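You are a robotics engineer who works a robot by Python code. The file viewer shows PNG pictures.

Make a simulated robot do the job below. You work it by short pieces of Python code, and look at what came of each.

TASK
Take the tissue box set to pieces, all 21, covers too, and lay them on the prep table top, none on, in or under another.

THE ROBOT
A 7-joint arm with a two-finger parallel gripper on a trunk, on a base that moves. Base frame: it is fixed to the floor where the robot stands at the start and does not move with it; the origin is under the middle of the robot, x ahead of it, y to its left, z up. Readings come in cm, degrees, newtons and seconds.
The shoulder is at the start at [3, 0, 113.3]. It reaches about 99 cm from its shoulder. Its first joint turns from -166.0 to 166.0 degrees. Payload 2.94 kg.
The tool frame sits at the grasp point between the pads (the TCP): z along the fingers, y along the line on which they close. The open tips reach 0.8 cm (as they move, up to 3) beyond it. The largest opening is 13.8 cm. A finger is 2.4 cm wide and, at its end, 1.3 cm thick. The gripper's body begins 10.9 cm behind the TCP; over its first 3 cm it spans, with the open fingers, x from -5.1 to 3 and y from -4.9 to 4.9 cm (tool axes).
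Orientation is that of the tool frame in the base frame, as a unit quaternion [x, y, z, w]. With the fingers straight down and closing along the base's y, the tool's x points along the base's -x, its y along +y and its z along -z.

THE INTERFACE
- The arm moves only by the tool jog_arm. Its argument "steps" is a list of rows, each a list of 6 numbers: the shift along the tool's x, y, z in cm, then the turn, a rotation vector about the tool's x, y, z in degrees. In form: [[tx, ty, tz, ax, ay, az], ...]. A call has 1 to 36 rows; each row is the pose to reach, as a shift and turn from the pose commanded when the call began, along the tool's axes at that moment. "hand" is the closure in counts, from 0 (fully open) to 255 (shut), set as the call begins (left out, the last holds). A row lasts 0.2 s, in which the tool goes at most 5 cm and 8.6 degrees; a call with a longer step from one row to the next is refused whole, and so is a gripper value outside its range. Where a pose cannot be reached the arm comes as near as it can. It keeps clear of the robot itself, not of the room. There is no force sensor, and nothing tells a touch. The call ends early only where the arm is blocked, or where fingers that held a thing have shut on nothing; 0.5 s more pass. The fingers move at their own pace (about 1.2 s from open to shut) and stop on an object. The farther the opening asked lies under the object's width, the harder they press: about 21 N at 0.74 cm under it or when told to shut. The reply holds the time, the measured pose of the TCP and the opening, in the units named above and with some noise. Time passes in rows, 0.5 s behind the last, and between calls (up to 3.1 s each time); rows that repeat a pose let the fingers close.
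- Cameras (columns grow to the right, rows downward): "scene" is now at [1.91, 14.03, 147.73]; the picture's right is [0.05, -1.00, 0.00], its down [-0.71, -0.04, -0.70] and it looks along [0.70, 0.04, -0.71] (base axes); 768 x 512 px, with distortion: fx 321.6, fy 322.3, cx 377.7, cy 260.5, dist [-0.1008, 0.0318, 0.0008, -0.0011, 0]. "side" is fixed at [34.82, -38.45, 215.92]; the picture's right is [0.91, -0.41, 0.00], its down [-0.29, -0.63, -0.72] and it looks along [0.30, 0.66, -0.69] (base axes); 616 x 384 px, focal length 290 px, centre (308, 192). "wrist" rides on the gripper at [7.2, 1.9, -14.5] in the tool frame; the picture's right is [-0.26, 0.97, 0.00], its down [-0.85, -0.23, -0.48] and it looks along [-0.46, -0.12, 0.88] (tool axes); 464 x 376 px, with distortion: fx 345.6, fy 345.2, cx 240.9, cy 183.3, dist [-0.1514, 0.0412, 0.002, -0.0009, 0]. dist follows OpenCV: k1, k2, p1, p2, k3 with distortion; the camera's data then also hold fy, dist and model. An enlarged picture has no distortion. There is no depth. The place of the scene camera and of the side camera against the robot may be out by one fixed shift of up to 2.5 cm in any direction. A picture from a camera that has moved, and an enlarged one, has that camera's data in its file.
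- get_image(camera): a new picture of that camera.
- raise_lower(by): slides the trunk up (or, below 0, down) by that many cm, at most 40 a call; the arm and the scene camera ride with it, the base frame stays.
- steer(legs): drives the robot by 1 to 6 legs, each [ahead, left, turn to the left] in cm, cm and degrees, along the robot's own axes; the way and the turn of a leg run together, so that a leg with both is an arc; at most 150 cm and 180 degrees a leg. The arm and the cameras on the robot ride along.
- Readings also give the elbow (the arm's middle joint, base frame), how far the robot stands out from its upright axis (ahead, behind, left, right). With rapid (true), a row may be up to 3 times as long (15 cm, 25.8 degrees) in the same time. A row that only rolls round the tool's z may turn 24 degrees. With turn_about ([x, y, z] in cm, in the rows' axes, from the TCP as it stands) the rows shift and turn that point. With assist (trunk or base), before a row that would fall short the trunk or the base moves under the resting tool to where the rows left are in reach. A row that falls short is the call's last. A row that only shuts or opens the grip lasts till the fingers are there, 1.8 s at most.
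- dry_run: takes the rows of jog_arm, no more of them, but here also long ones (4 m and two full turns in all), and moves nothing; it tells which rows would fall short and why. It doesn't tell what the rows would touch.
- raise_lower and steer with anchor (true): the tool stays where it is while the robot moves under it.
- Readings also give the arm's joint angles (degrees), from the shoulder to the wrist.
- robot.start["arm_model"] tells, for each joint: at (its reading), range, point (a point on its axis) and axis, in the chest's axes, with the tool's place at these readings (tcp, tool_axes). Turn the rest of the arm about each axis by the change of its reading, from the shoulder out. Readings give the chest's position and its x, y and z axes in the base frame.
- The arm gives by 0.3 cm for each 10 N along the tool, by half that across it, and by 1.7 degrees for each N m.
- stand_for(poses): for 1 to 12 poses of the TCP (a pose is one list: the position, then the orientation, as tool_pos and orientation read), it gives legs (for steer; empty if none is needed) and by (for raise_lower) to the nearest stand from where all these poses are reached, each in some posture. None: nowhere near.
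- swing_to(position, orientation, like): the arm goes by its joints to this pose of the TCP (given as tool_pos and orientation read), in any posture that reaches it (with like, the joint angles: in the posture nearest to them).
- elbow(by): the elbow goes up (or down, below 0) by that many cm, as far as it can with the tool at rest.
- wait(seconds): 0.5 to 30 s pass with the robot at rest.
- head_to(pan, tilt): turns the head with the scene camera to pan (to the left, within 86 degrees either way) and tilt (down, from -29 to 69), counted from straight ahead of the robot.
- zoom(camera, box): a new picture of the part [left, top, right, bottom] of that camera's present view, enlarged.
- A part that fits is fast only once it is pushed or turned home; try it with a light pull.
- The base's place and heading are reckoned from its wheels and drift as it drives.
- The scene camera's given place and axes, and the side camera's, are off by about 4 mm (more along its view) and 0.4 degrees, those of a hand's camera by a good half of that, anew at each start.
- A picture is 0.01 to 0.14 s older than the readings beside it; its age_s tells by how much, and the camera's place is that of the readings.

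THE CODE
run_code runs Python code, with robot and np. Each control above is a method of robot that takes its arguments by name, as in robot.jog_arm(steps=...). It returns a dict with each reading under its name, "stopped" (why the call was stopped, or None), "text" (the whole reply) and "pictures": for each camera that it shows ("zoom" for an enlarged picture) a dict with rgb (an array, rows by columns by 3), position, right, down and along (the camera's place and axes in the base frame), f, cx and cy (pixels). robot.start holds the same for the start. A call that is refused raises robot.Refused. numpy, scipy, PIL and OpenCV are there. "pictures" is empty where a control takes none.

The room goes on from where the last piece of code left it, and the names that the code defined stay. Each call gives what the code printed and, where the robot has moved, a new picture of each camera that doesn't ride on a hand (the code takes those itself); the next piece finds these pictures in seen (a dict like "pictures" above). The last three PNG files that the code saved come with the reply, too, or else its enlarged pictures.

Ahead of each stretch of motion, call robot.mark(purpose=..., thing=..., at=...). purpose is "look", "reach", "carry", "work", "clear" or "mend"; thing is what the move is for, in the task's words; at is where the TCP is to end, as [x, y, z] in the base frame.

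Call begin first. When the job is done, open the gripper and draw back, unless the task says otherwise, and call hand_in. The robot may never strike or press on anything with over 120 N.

Request:
begin()

```text
The code runs in /workdir/runs/start0.
clock: 0.0
tool_pos: [38.21, 20.26, 108.45]
orientation: [0.0, 1.0, 0.0, 0.0]
grip_width: 13.77
joint angles: [-43.5, 7.4, -14.8, 109.9, 2.1, 62.9, 27.7]
elbow: [9.33, 4.8, 148.59]
trunk travel left (down, up): [-35.3, 10.1]
robot x, y, heading: [0.09, -0.05, -0.4]
stands out: [43.4, 28.3, 29.5, 28.3]
chest position: [-0.06, 0.0, 113.25]
chest axes: [[1.0, 0.0, 0.0], [0.0, 1.0, 0.0], [0.0, 0.0, 1.0]]
head pan, tilt: [3.1, 45.5]
at 0 s; pictures: scene, side
```

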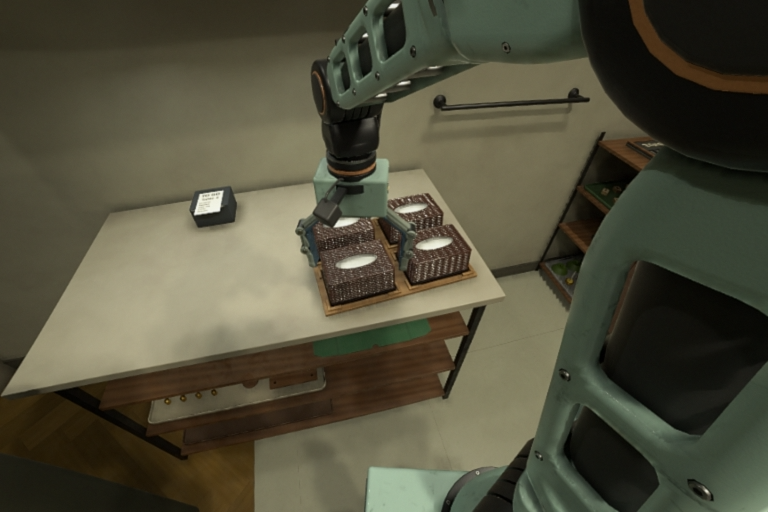

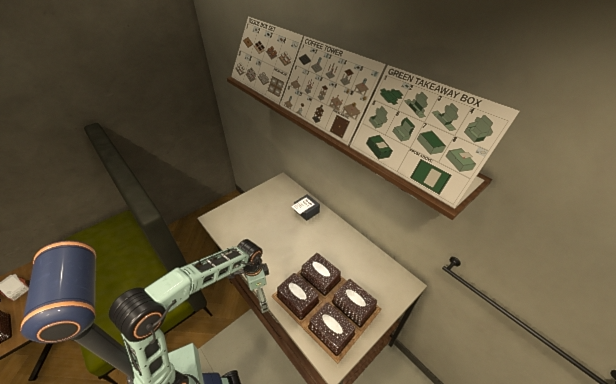

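```python
print(robot.start.keys())
print(robot.start['text'])
print(robot.start['arm_model'])
from PIL import Image
def save(p,name,scale=1):
    im=Image.fromarray(np.asarray(p['rgb']).astype(np.uint8))
    if scale!=1: im=im.resize((int(im.width*scale),int(im.height*scale)),Image.LANCZOS)
    im.save(name)
r=robot.zoom(camera='side',box=[220,10,316,106])
print(r['text']); p=r['pictures']['zoom']; print({k:v for k,v in p.items() if k!='rgb'},p['rgb'].shape)
save(p,'a.png',2)
r=robot.zoom(camera='side',box=[265,240,395,370]); save(r['pictures']['zoom'],'b.png',2)
r=robot.zoom(camera='scene',box=[295,180,495,325]); save(r['pictures']['zoom'],'c.png',1.5)
```

```text
dict_keys(['stopped', 'text', 'clock', 'tool_pos', 'orientation', 'grip_width', 'joint angles', 'elbow', 'trunk travel left (down, up)', 'robot x, y, heading', 'stands out', 'chest position', 'chest axes', 'head pan, tilt', 'pictures', 'arm_model'])
clock: 0.0
tool_pos: [38.21, 20.26, 108.45]
orientation: [0.0, 1.0, 0.0, 0.0]
grip_width: 13.77
joint angles: [-43.5, 7.4, -14.8, 109.9, 2.1, 62.9, 27.7]
elbow: [9.33, 4.8, 148.59]
trunk travel left (down, up): [-35.3, 10.1]
robot x, y, heading: [0.09, -0.05, -0.4]
stands out: [43.4, 28.3, 29.5, 28.3]
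chest position: [-0.06, 0.0, 113.25]
chest axes: [[1.0, 0.0, 0.0], [0.0, 1.0, 0.0], [0.0, 0.0, 1.0]]
head pan, tilt: [3.1, 45.5]
{'at': [-43.46, 7.44, -14.85, 109.93, 2.15, 62.88, 27.75], 'range': [[-164.0, 164.0], [-84.0, 118.0], [-147.0, 147.0], [2.0, 147.0], [-164.0, 164.0], [-115.0, 115.0], [-172.0, 172.0]], 'point': [[3.0, 0.0, -14.0], [3.0, 0.0, 0.0], [4.02, 0.96, 10.71], [9.37, 4.83, 35.27], [19.51, 10.31, 33.2], [38.26, 20.17, 22.36], [38.26, 20.18, 15.36]], 'axis': [[0.0, 0.0, -1.0], [-0.6879, 0.7258, 0.0], [0.0941, 0.0891, 0.9916], [-0.4805, 0.8764, -0.0332], [0.7876, 0.4145, -0.4558], [-0.4657, 0.885, 0.0001], [0.0, 0.0001, -1.0]], 'slides': [False, False, False, False, False, False, False], 'tcp': [38.25, 20.18, -4.84], 'tool_axes': [[-1.0, -0.0001, 0.0], [-0.0001, 1.0, 0.0001], [0.0, 0.0001, -1.0]]}
4.00 times; it has an f, cx and cy of its own
{'position': array([ 34.82, -38.45, 215.92]), 'right': array([ 0.9105, -0.4134,  0.    ]), 'down': array([-0.2857, -0.6291, -0.7229]), 'along': array([ 0.2989,  0.6582, -0.6909]), 'f': 1160.8, 'cx': 468.0, 'cy': 728.0, 'age_s': 0.022} (384, 616, 3)
at 0 s; pictures: a.png, b.png, c.png
```

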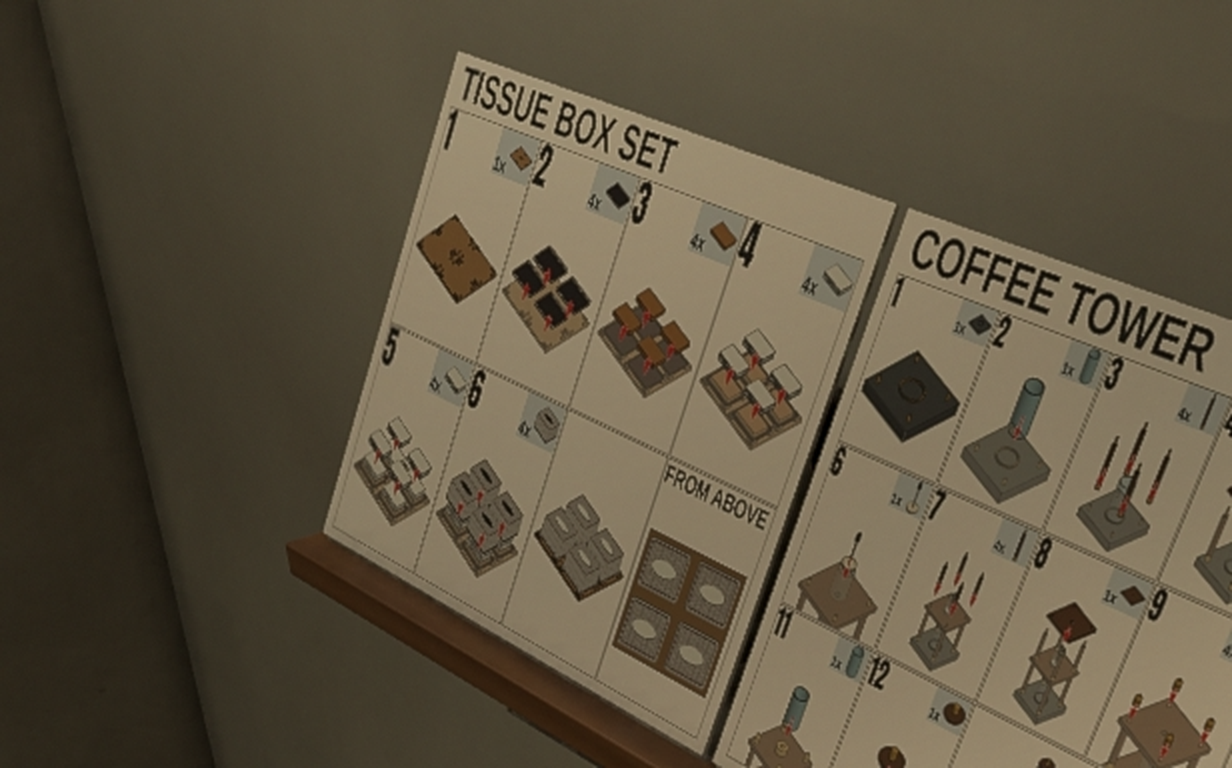

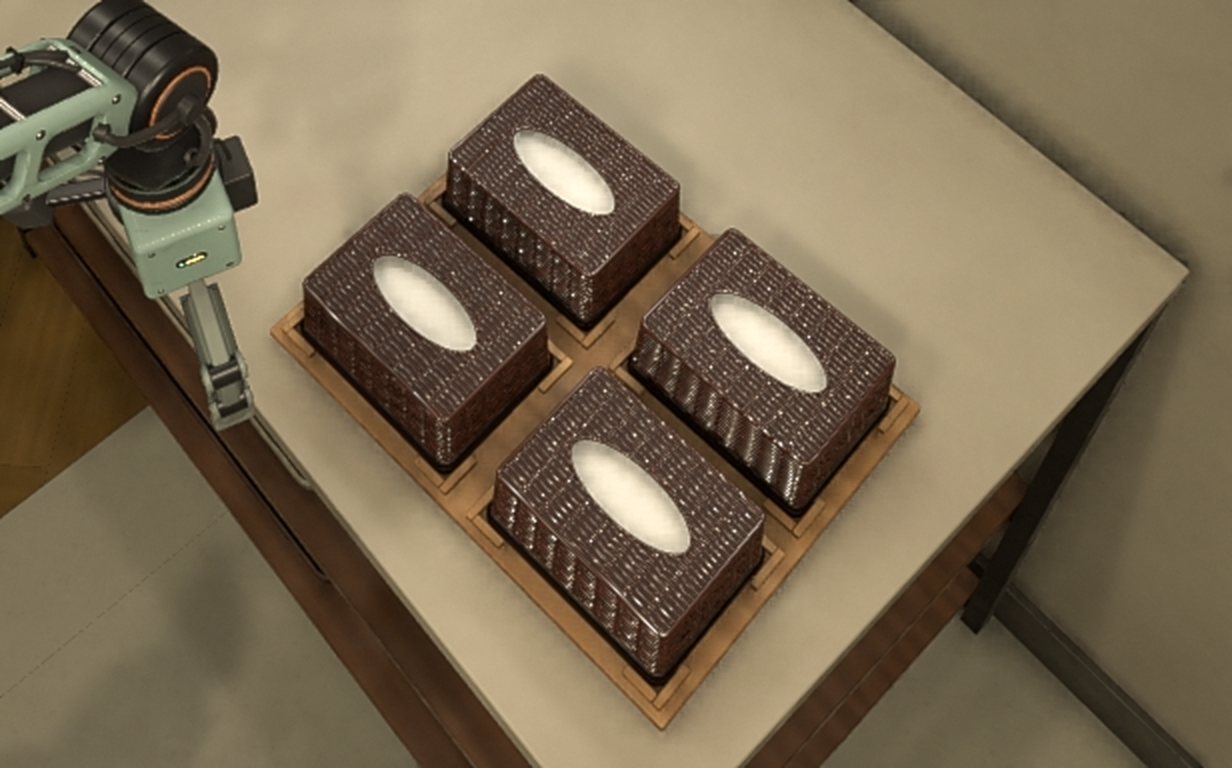

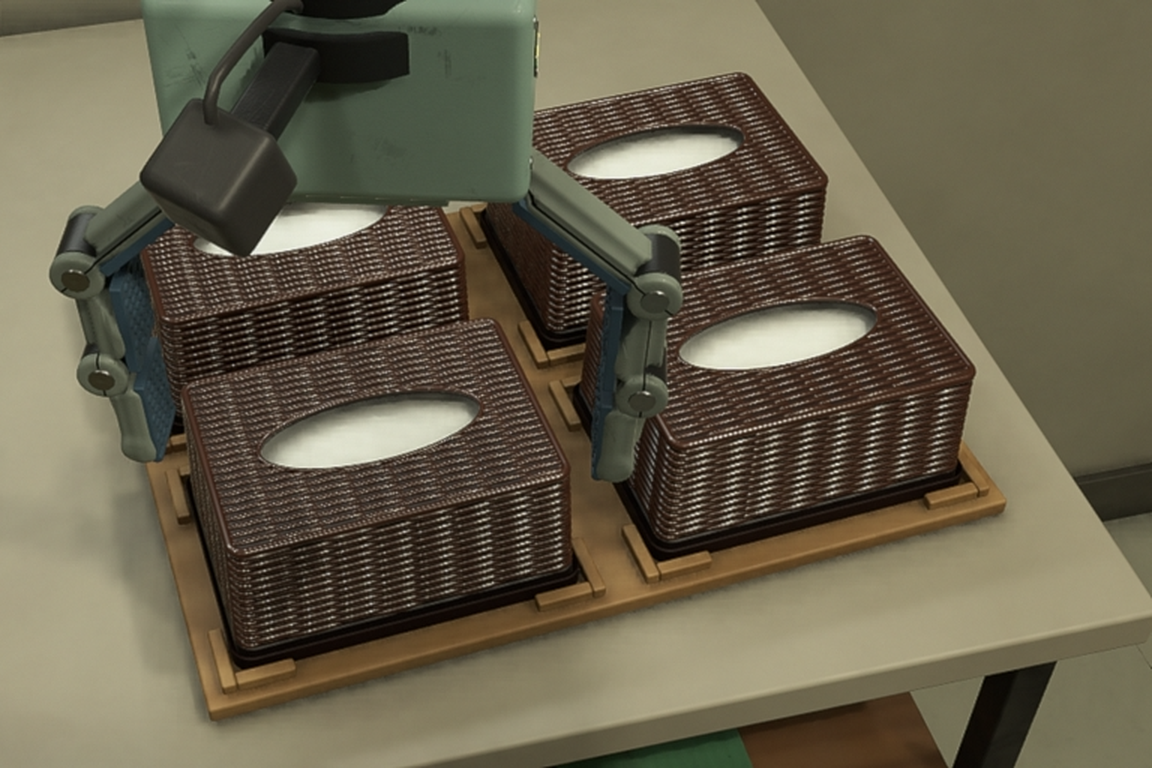

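```python
def zm(cam,box,name=None,scale=2):
    r=robot.zoom(camera=cam,box=box); p=r['pictures']['zoom']
    if name: save(p,name,scale)
    return p
zm('side',[232,22,296,62],'a.png',2.5)
zm('side',[228,52,292,92],'b.png',2.5)
zm('scene',[170,170,270,240],'c.png',1.5)
```

```text
at 0 s; pictures: a.png, b.png, c.png
```

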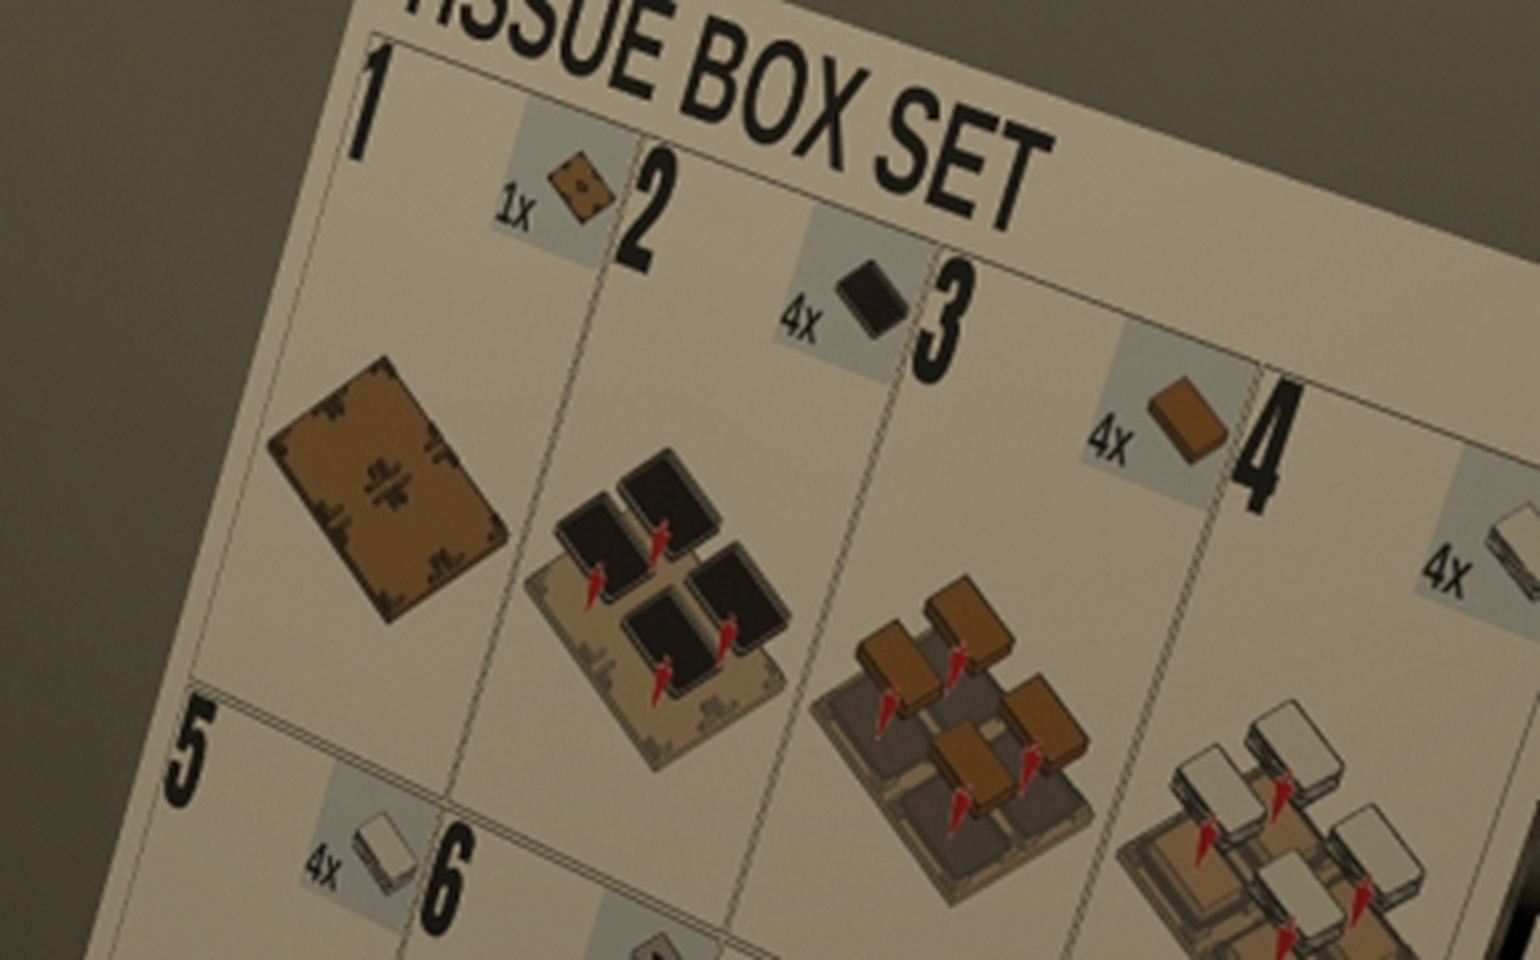

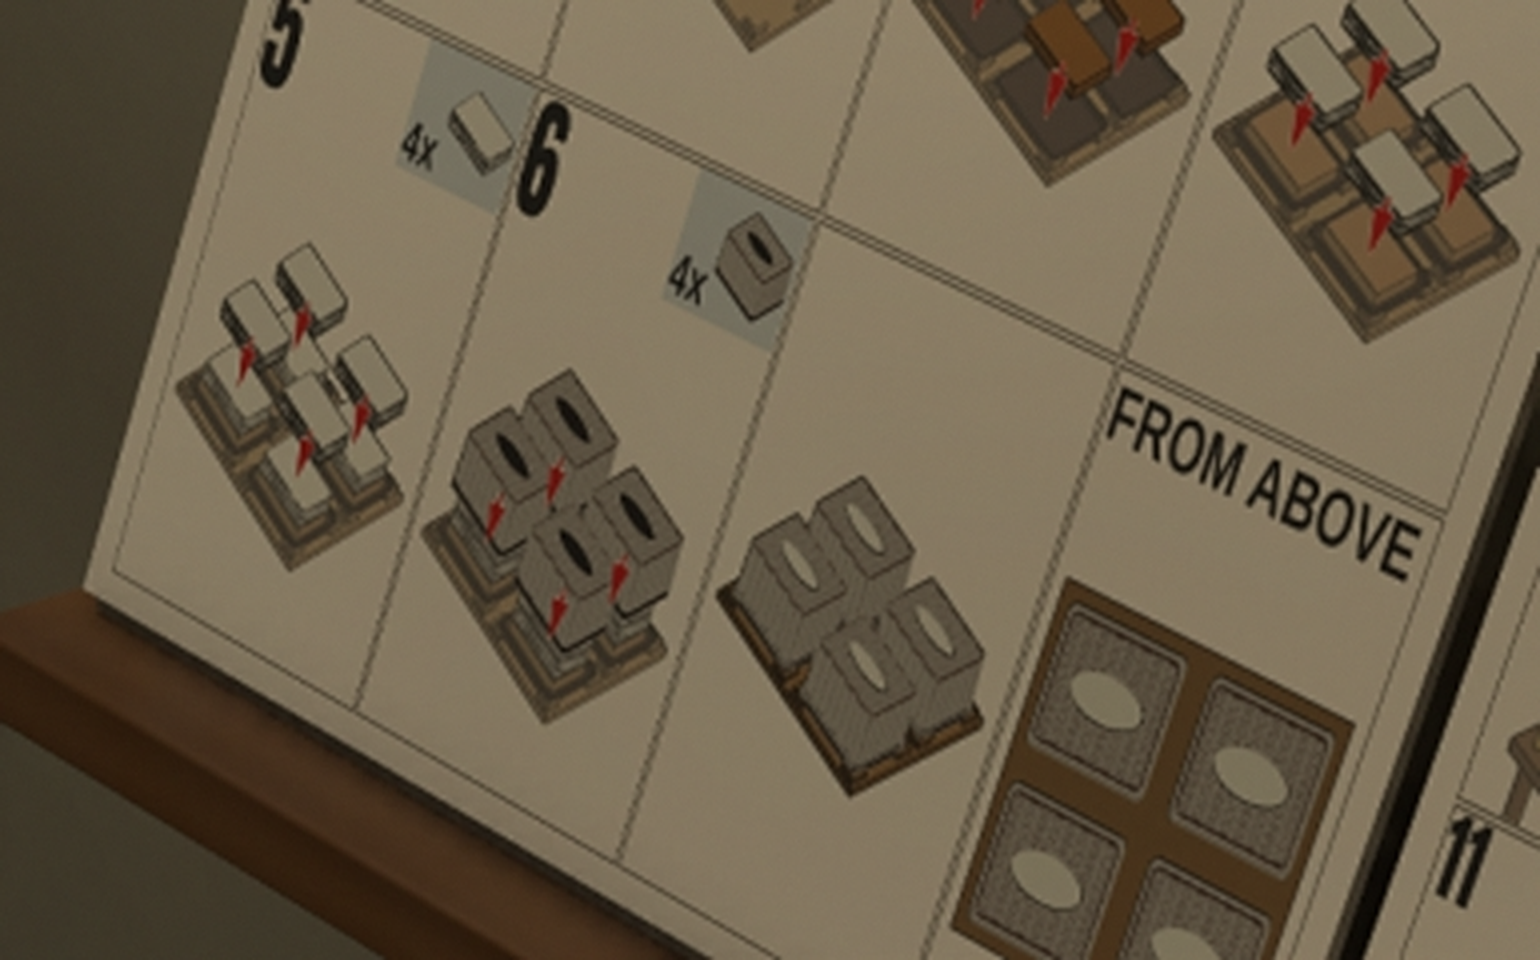

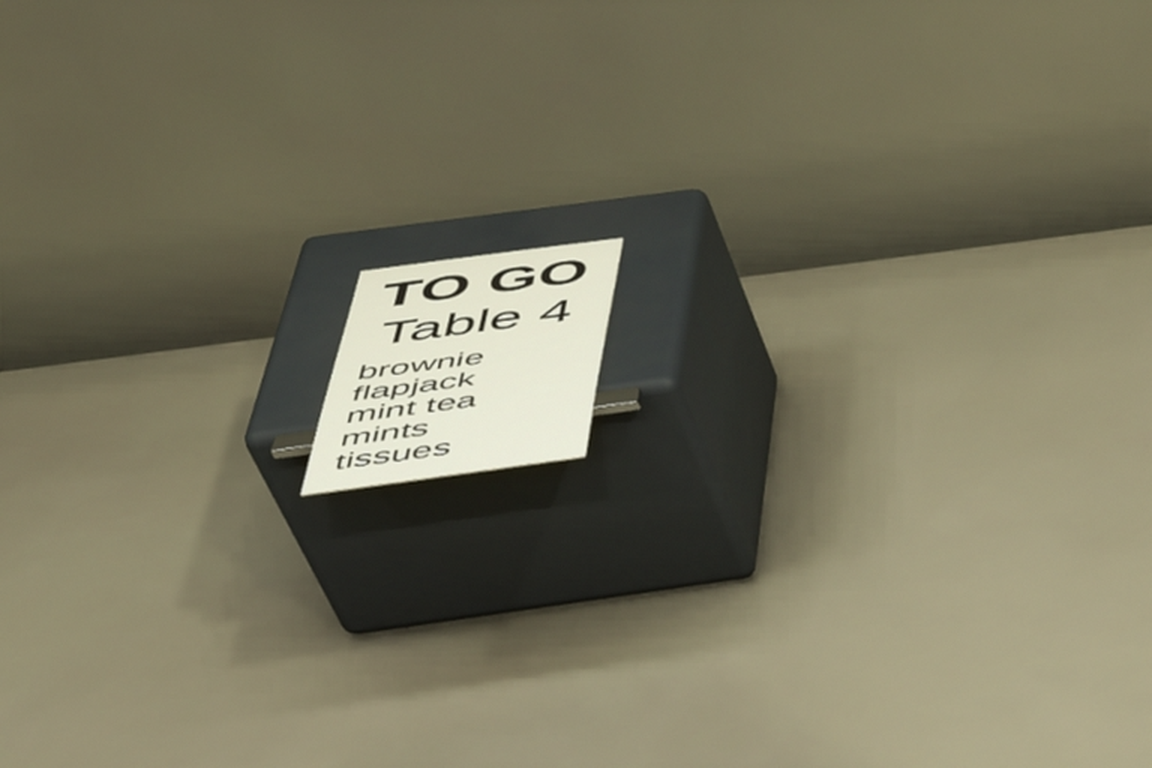

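```python
import cv2
from scipy.spatial.transform import Rotation as Rot
def gi(cam,name=None,scale=2):
    r=robot.get_image(camera=cam); p=r['pictures'][cam]
    if name: save(p,name,scale)
    return p
pw=gi('wrist','a.png',2.5)
ps=gi('scene','b.png',2)
pd=gi('side','c.png',2.5)
for p in (pw,ps,pd): print({k:v for k,v in p.items() if k!='rgb'})
```

```text
{'position': array([ 31.1 ,  22.04, 122.98]), 'right': array([ 2.618e-01,  9.651e-01, -9.000e-04]), 'down': array([ 0.8486, -0.2298,  0.4764]), 'along': array([ 0.4597, -0.1255, -0.8792]), 'f': 345.6, 'cx': 240.9, 'cy': 183.3, 'fy': 345.2, 'dist': array([-0.1514,  0.0412,  0.002 , -0.0009,  0.    ]), 'model': 'radial', 'age_s': 0.021}
{'position': array([  1.91,  14.03, 147.73]), 'right': array([ 0.0535, -0.9986,  0.    ]), 'down': array([-0.7122, -0.0381, -0.7009]), 'along': array([ 0.6999,  0.0375, -0.7132]), 'f': 321.6, 'cx': 377.7, 'cy': 260.5, 'fy': 322.3, 'dist': array([-0.1008,  0.0318,  0.0008, -0.0011,  0.    ]), 'model': 'radial', 'age_s': 0.036}
{'position': array([ 34.82, -38.45, 215.92]), 'right': array([ 0.9105, -0.4134,  0.    ]), 'down': array([-0.2857, -0.6291, -0.7229]), 'along': array([ 0.2989,  0.6582, -0.6909]), 'f': 290.2, 'cx': 308.0, 'cy': 192.0, 'age_s': 0.022}
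at 0 s; pictures: a.png, b.png, c.png
```

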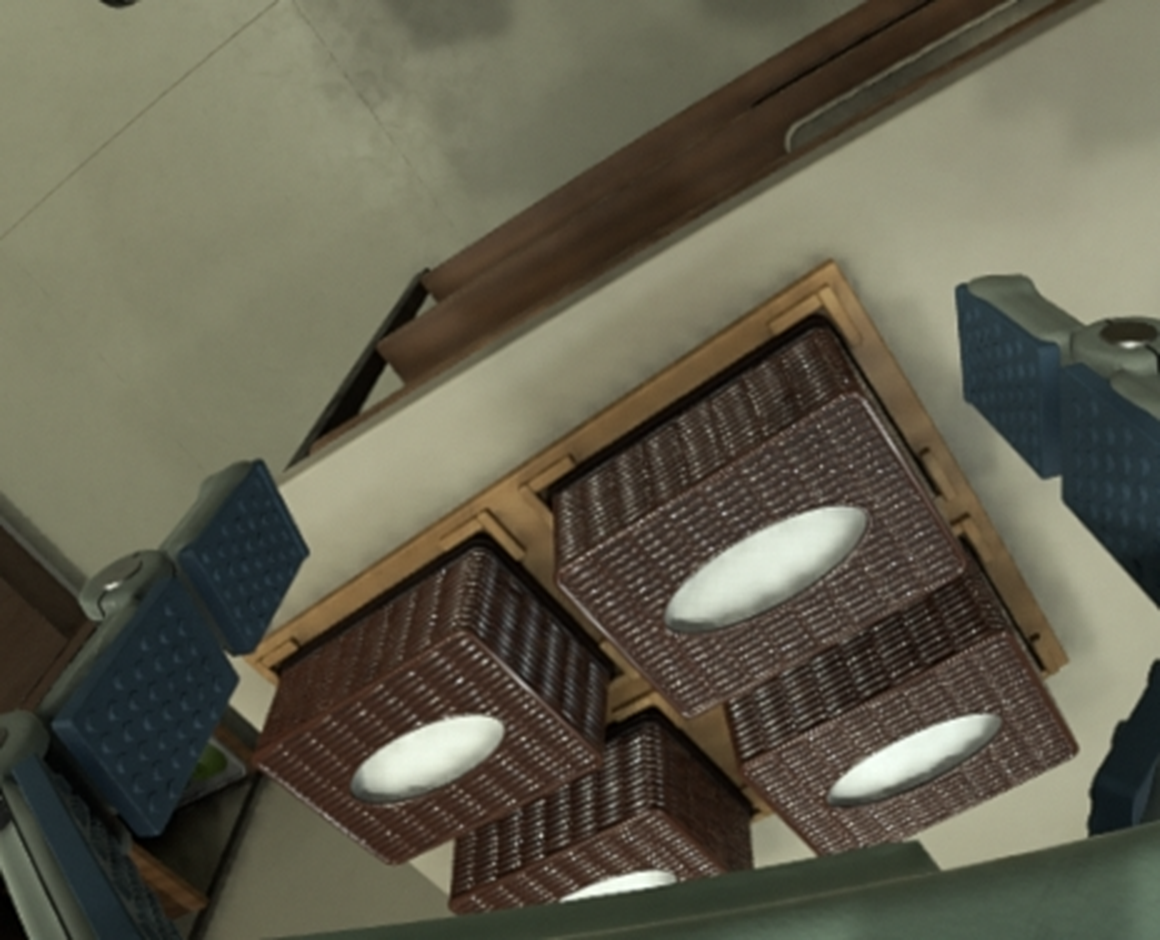

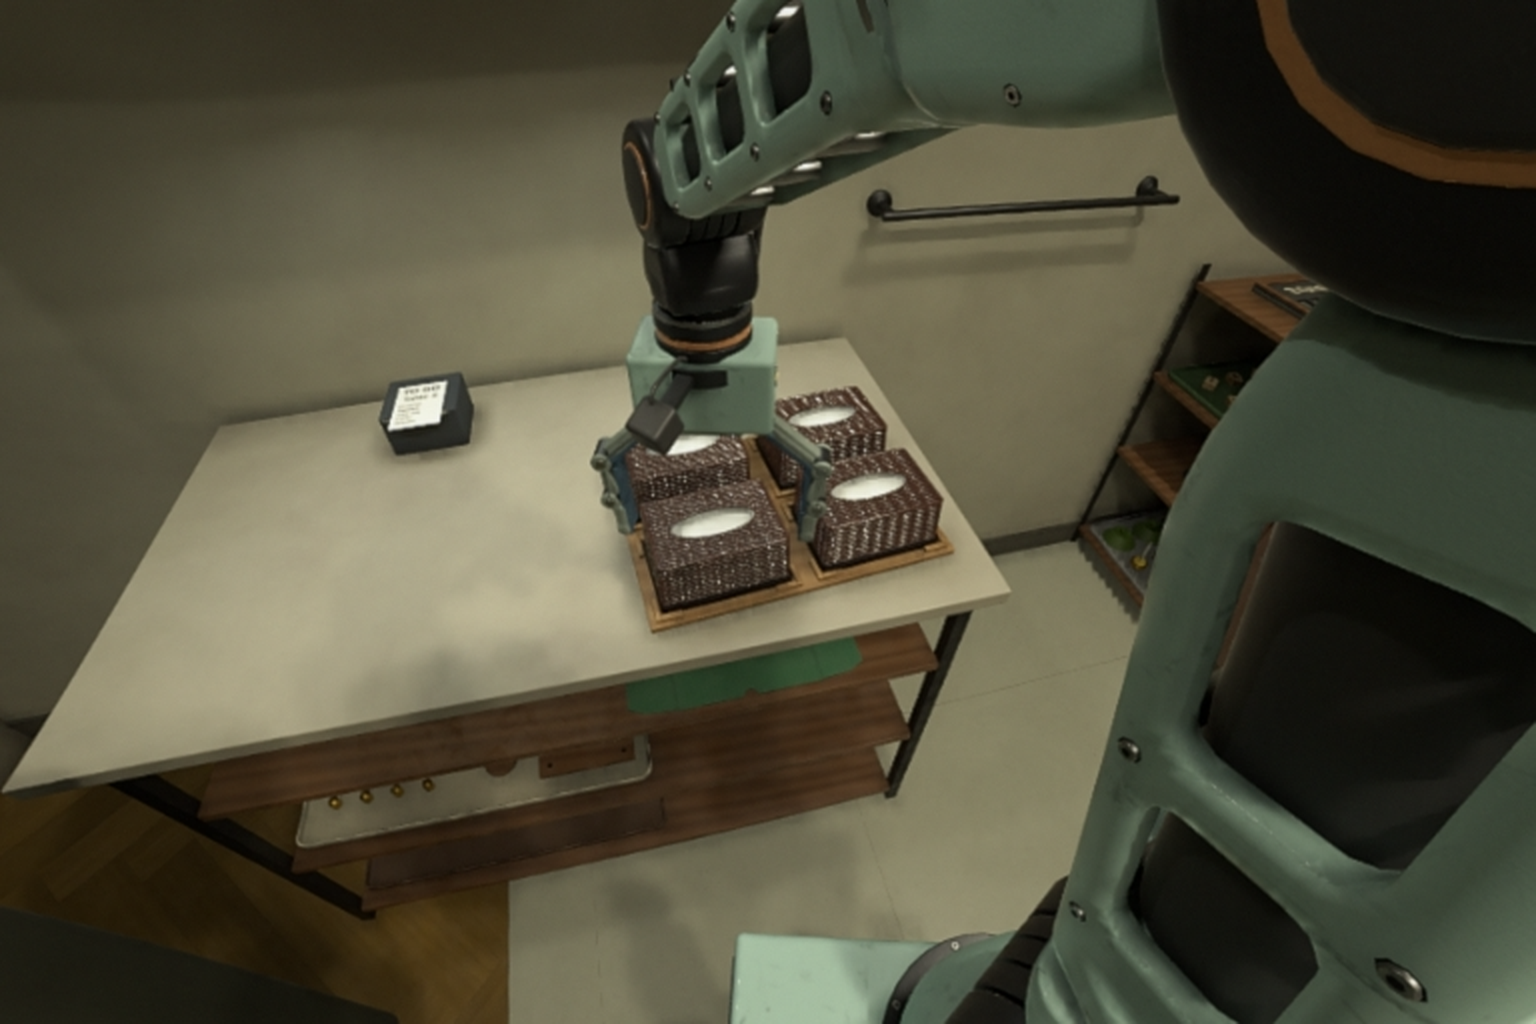

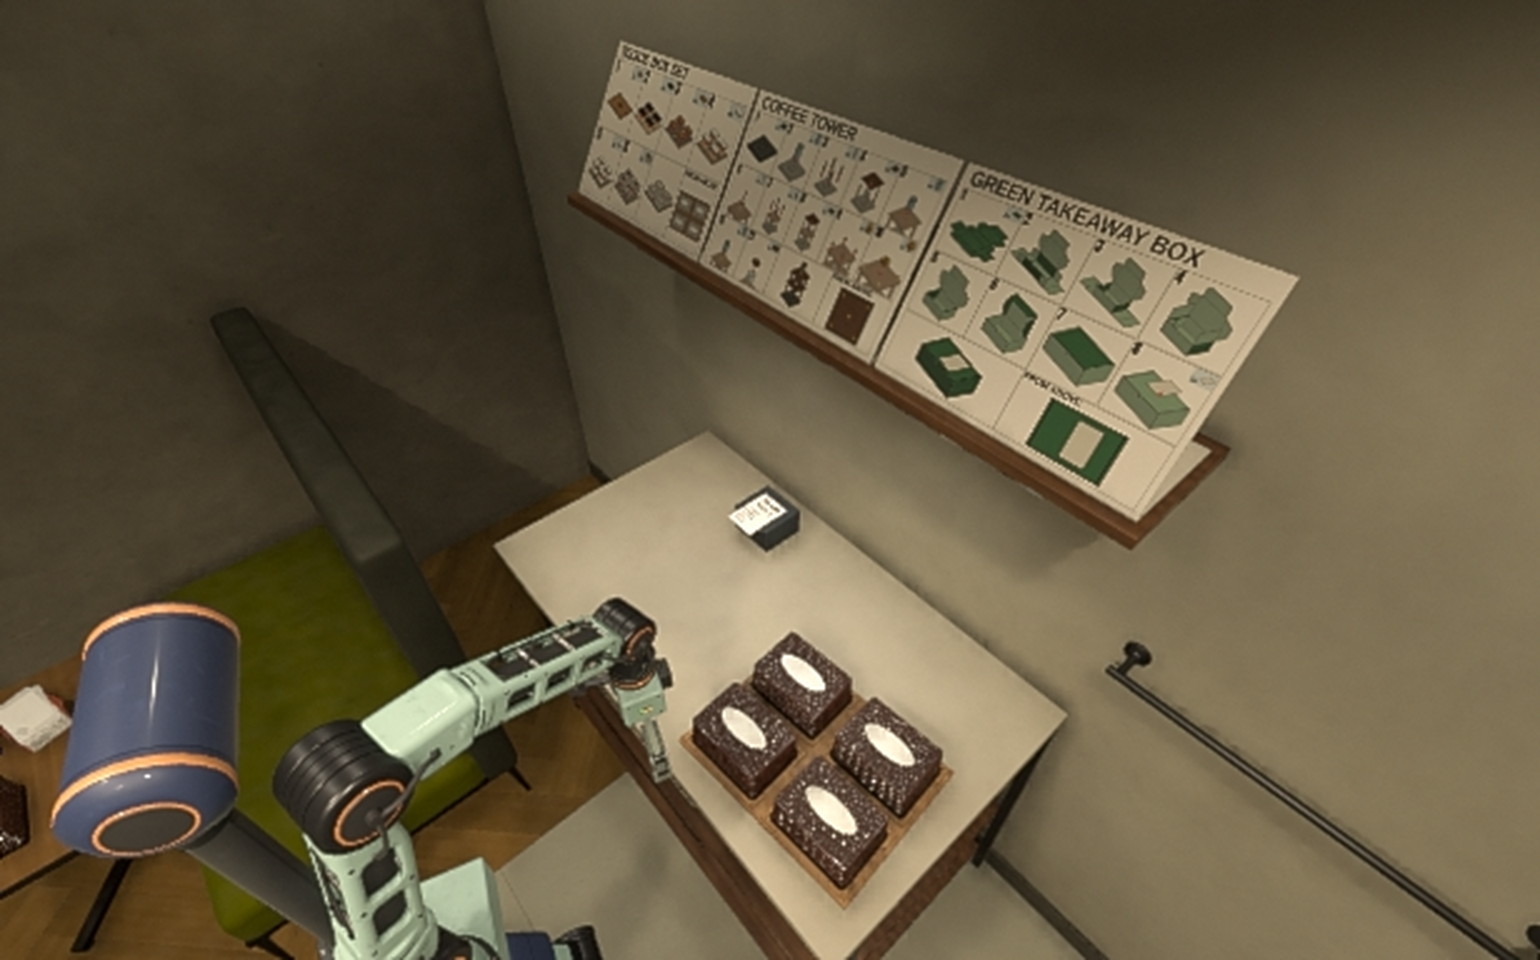

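```python
def ray(p,u,v):
    fx=p['f']; fy=p.get('fy',fx)
    if p.get('dist') is not None:
        K=np.array([[fx,0,p['cx']],[0,fy,p['cy']],[0,0,1.]])
        xy=cv2.undistortPointsIter(np.array([[[u,v]]],float),K,np.array(p['dist'],float),None,None,(3,100,1e-10))[0,0]
    else: xy=((u-p['cx'])/fx,(v-p['cy'])/fy)
    d=np.array(p['along'])+xy[0]*np.array(p['right'])+xy[1]*np.array(p['down'])
    return np.array(p['position'],float),d/np.linalg.norm(d)
def proj(p,P):
    P=np.atleast_2d(P)-np.array(p['position'])
    z=P@np.array(p['along']); x=P@np.array(p['right'])/z; y=P@np.array(p['down'])/z
    if p.get('dist') is not None:
        k1,k2,p1,p2,k3=p['dist']; r2=x*x+y*y; g=1+k1*r2+k2*r2**2+k3*r2**3
        x,y=x*g+2*p1*x*y+p2*(r2+2*x*x), y*g+p1*(r2+2*y*y)+2*p2*x*y
    return np.stack([p['f']*x+p['cx'],p.get('fy',p['f'])*y+p['cy']],-1)
def onz(p,u,v,z):
    o,d=ray(p,u,v); return o+d*(z-o[2])/d[2]
def tri(*obs):
    A=np.zeros((3,3));b=np.zeros(3);rs=[]
    for p,u,v in obs:
        o,d=ray(p,u,v); M=np.eye(3)-np.outer(d,d); A+=M; b+=M@o; rs.append((o,M))
    X=np.linalg.solve(A,b); return X.round(2),[round(float(np.linalg.norm(M@(X-o))),2) for o,M in rs]
np.set_printoptions(suppress=True,precision=2,linewidth=160)
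S=lambda u,v:(ps,u/2,v/2); D=lambda u,v:(pd,u/2.5,v/2.5); W=lambda u,v:(pw,u/2.5,v/2.5)
print('trayFL',tri(S(652,629),D(681,740)),tri(S(652,629),W(833,261)),tri(D(681,740),W(833,261)))
print('trayFR',tri(S(953,547),D(845,907)),tri(S(953,547),W(243,657)),tri(D(845,907),W(243,657)))
print('tFL',tri(S(3,790),D(495,545)))
print('tBL',tri(S(220,426),D(708,432)))
print('tBR',tri(S(846,337),D(1067,714)))
```

```text
trayFL (array([46.65, 29.18, 82.77]), [0.13, 0.13]) (array([42.79, 28.27, 88.26]), [0.47, 0.47]) (array([46.61, 31.05, 78.41]), [0.63, 0.63])
trayFR (array([61.35, -9.53, 83.74]), [0.14, 0.14]) (array([60.13, -9.12, 83.78]), [0.82, 0.82]) (array([61.09, -9.45, 82.21]), [0.73, 0.73])
tFL (array([22.03, 96.55, 81.47]), [0.02, 0.02])
tBL (array([ 84.61, 114.12,  82.5 ]), [0.03, 0.03])
tBR (array([117.96,   2.38,  83.02]), [0.32, 0.32])
at 0 s; pictures: none, as the robot has not moved
```

```python
from PIL import ImageDraw
st=robot.start
def overlay(p,name,polys=(),pts=(),scale=2,col='red',gamma=1):
    a=np.asarray(p['rgb']).astype(np.uint8)
    if gamma!=1: a=(255*(a/255.)**gamma).astype(np.uint8)
    im=Image.fromarray(a); im=im.resize((int(im.width*scale),int(im.height*scale)),Image.LANCZOS)
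    d=ImageDraw.Draw(im)
    for P in polys:
        P=np.array(P,float); Q=np.vstack([P,P[:1]])
        L=np.vstack([np.linspace(Q[i],Q[i+1],12) for i in range(len(P))])
        d.line([tuple(x) for x in proj(p,L)*scale],fill=col,width=1)
    for P in pts:
        u,v=proj(p,P)[0]*scale; d.line([u-6,v,u+6,v],fill=col); d.line([u,v-6,u,v+6],fill=col)
    im.save(name)
def toolpts(r,pts):
    return np.array(r['tool_pos'])+Rot.from_quat(r['orientation']).apply(np.array(pts,float))
tips=toolpts(st,[[sx*1.2,sy*6.89,0.8] for sx in(-1,1) for sy in (-1,1)])
z1=zm('scene',[285,190,425,283]); overlay(z1,'a.png',pts=tips)
z2=zm('side',[220,255,316,319]); overlay(z2,'b.png',pts=tips)
overlay(pw,'c.png',pts=tips,scale=3)
```

```text
at 0 s; pictures: a.png, b.png, c.png
```

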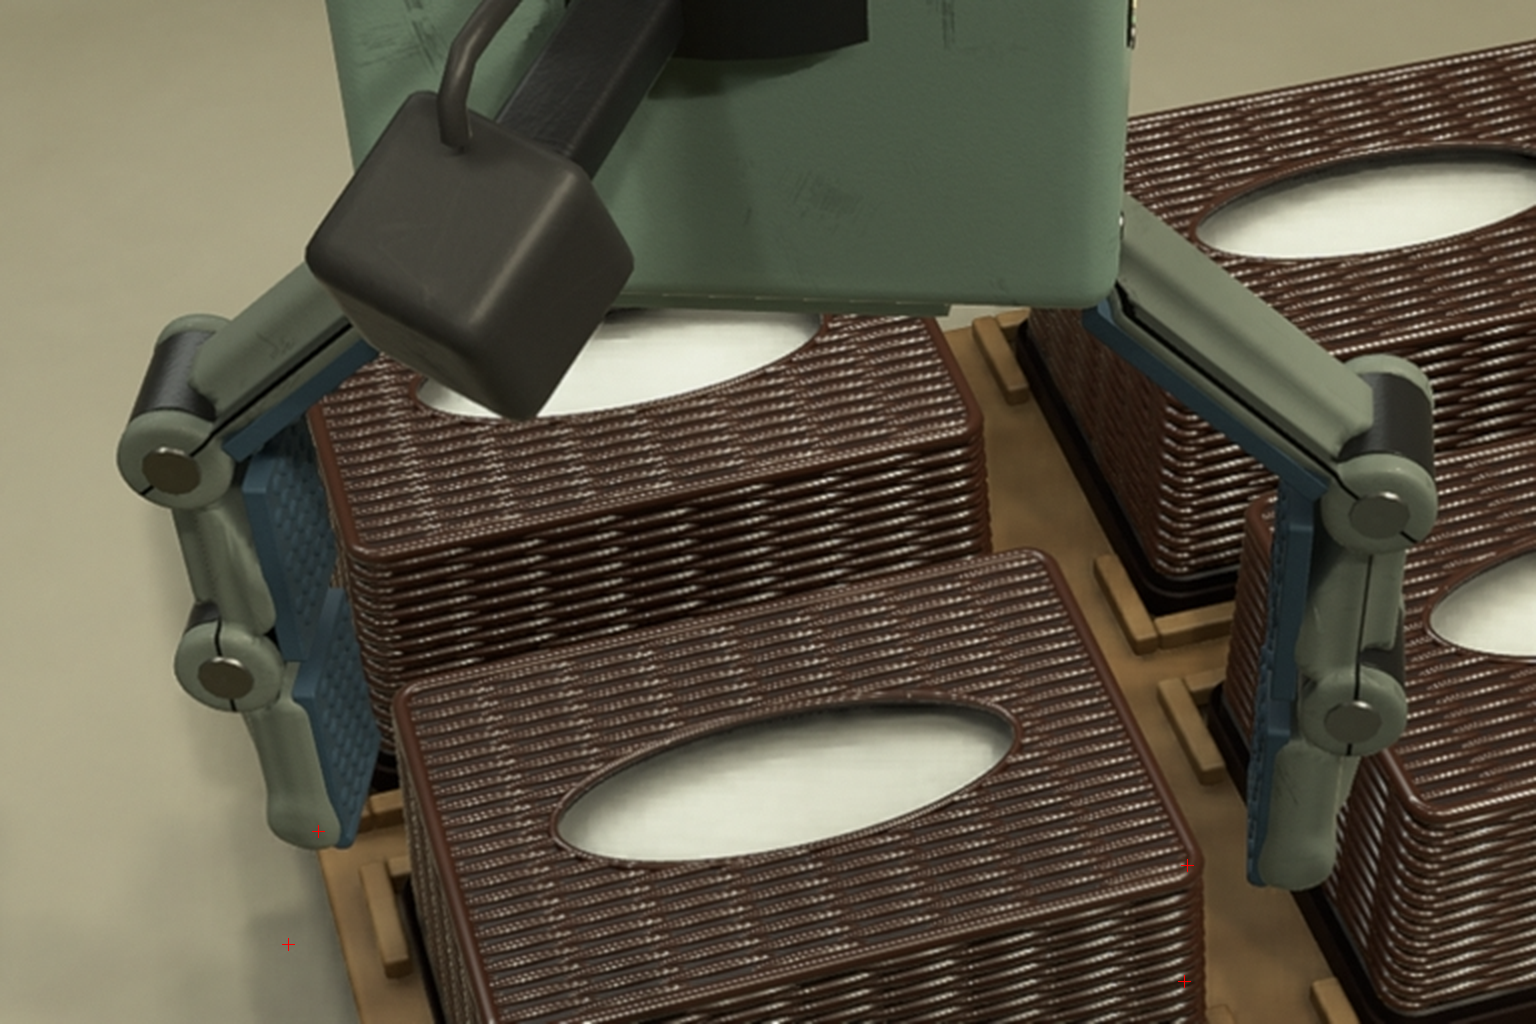

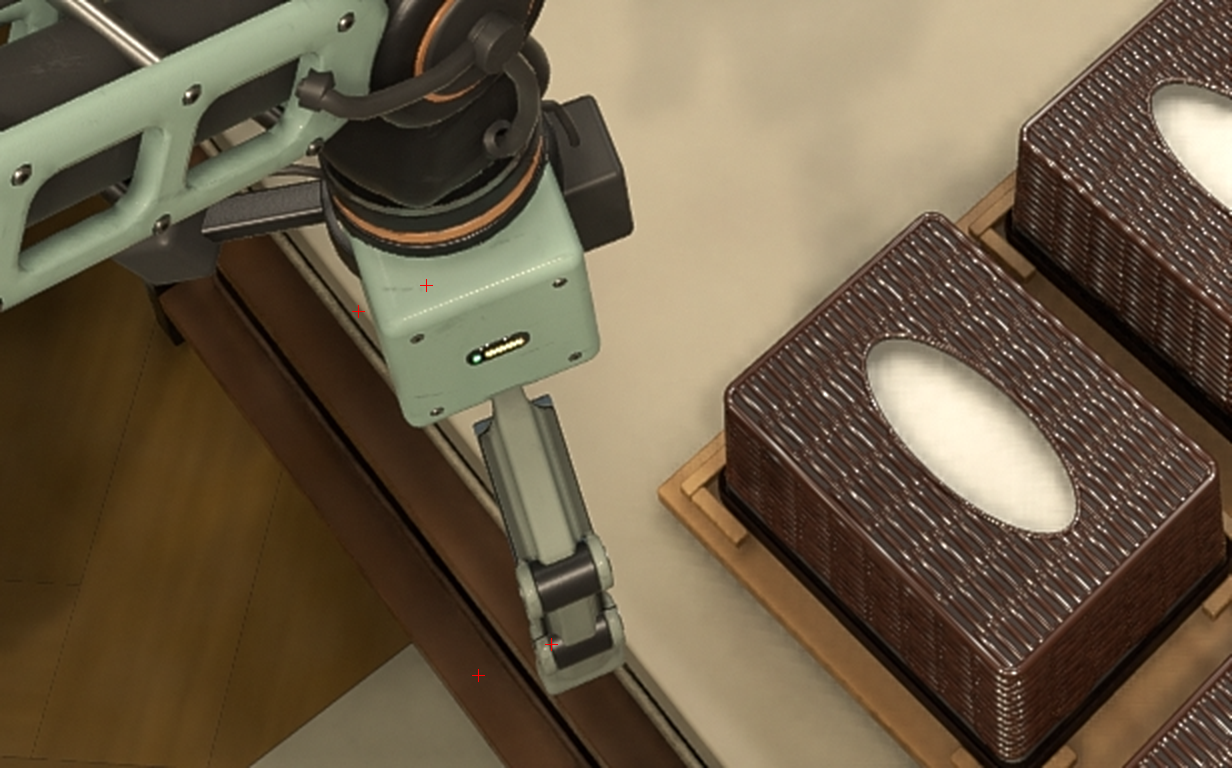

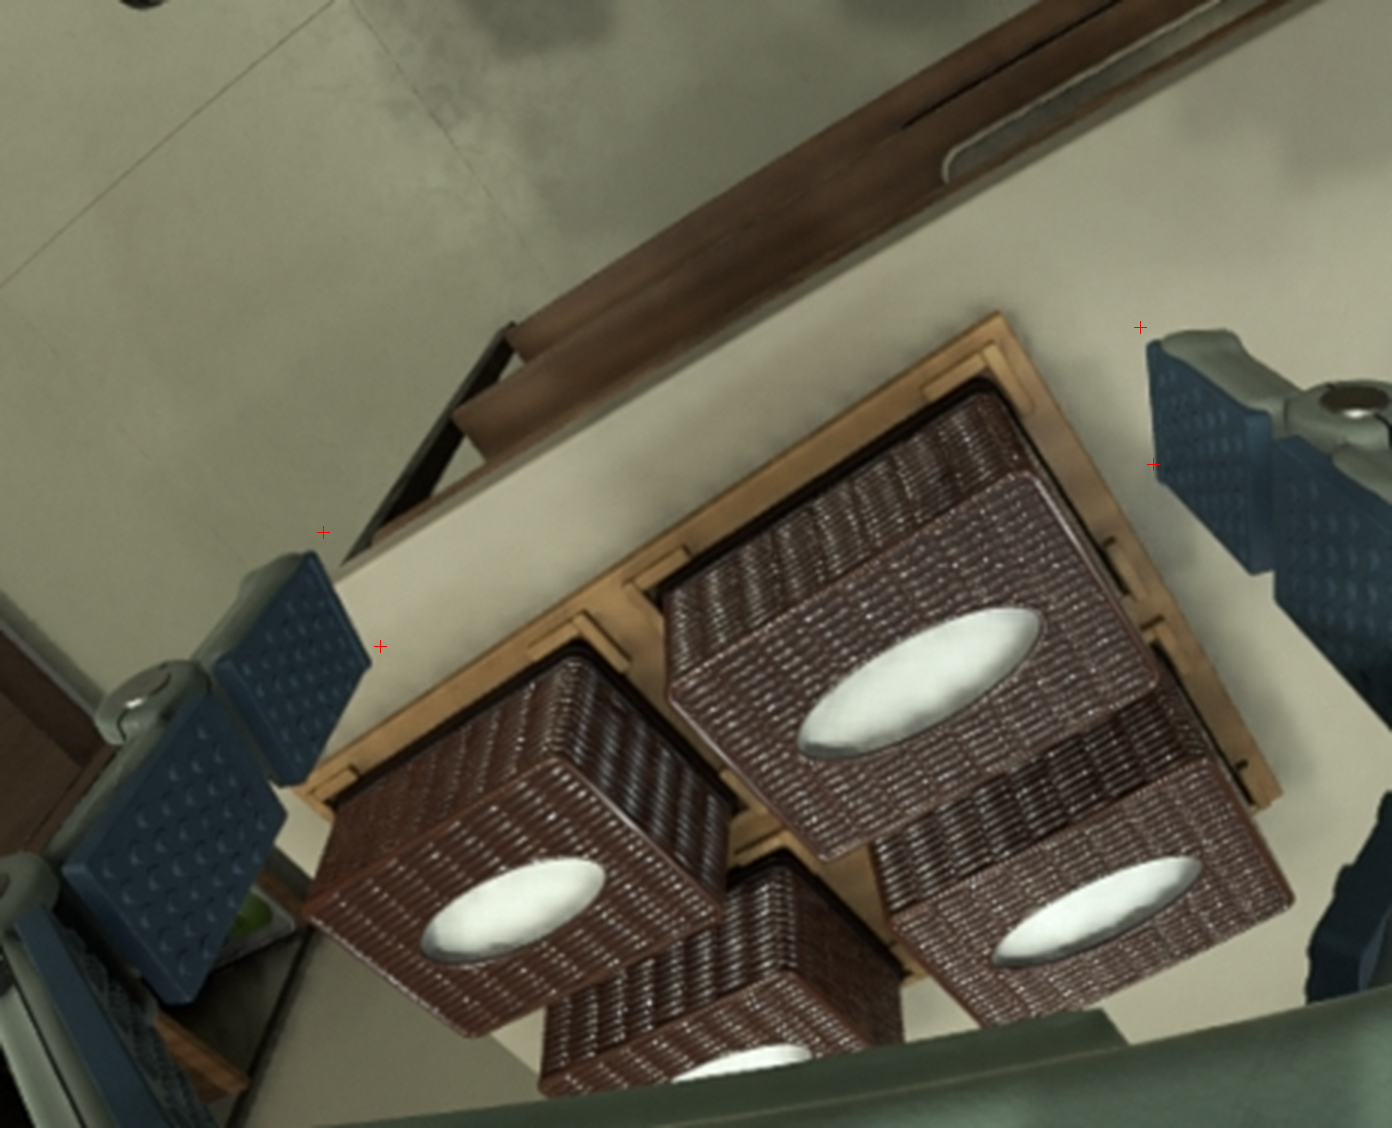

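```python
zs=zm('scene',[295,188,490,318],'a.png',2)
zd=zm('side',[265,248,395,368],'b.png',2.5)
zw=zm('wrist',[90,90,440,374],'c.png',3)
```

```text
at 0 s; pictures: a.png, b.png, c.png
```

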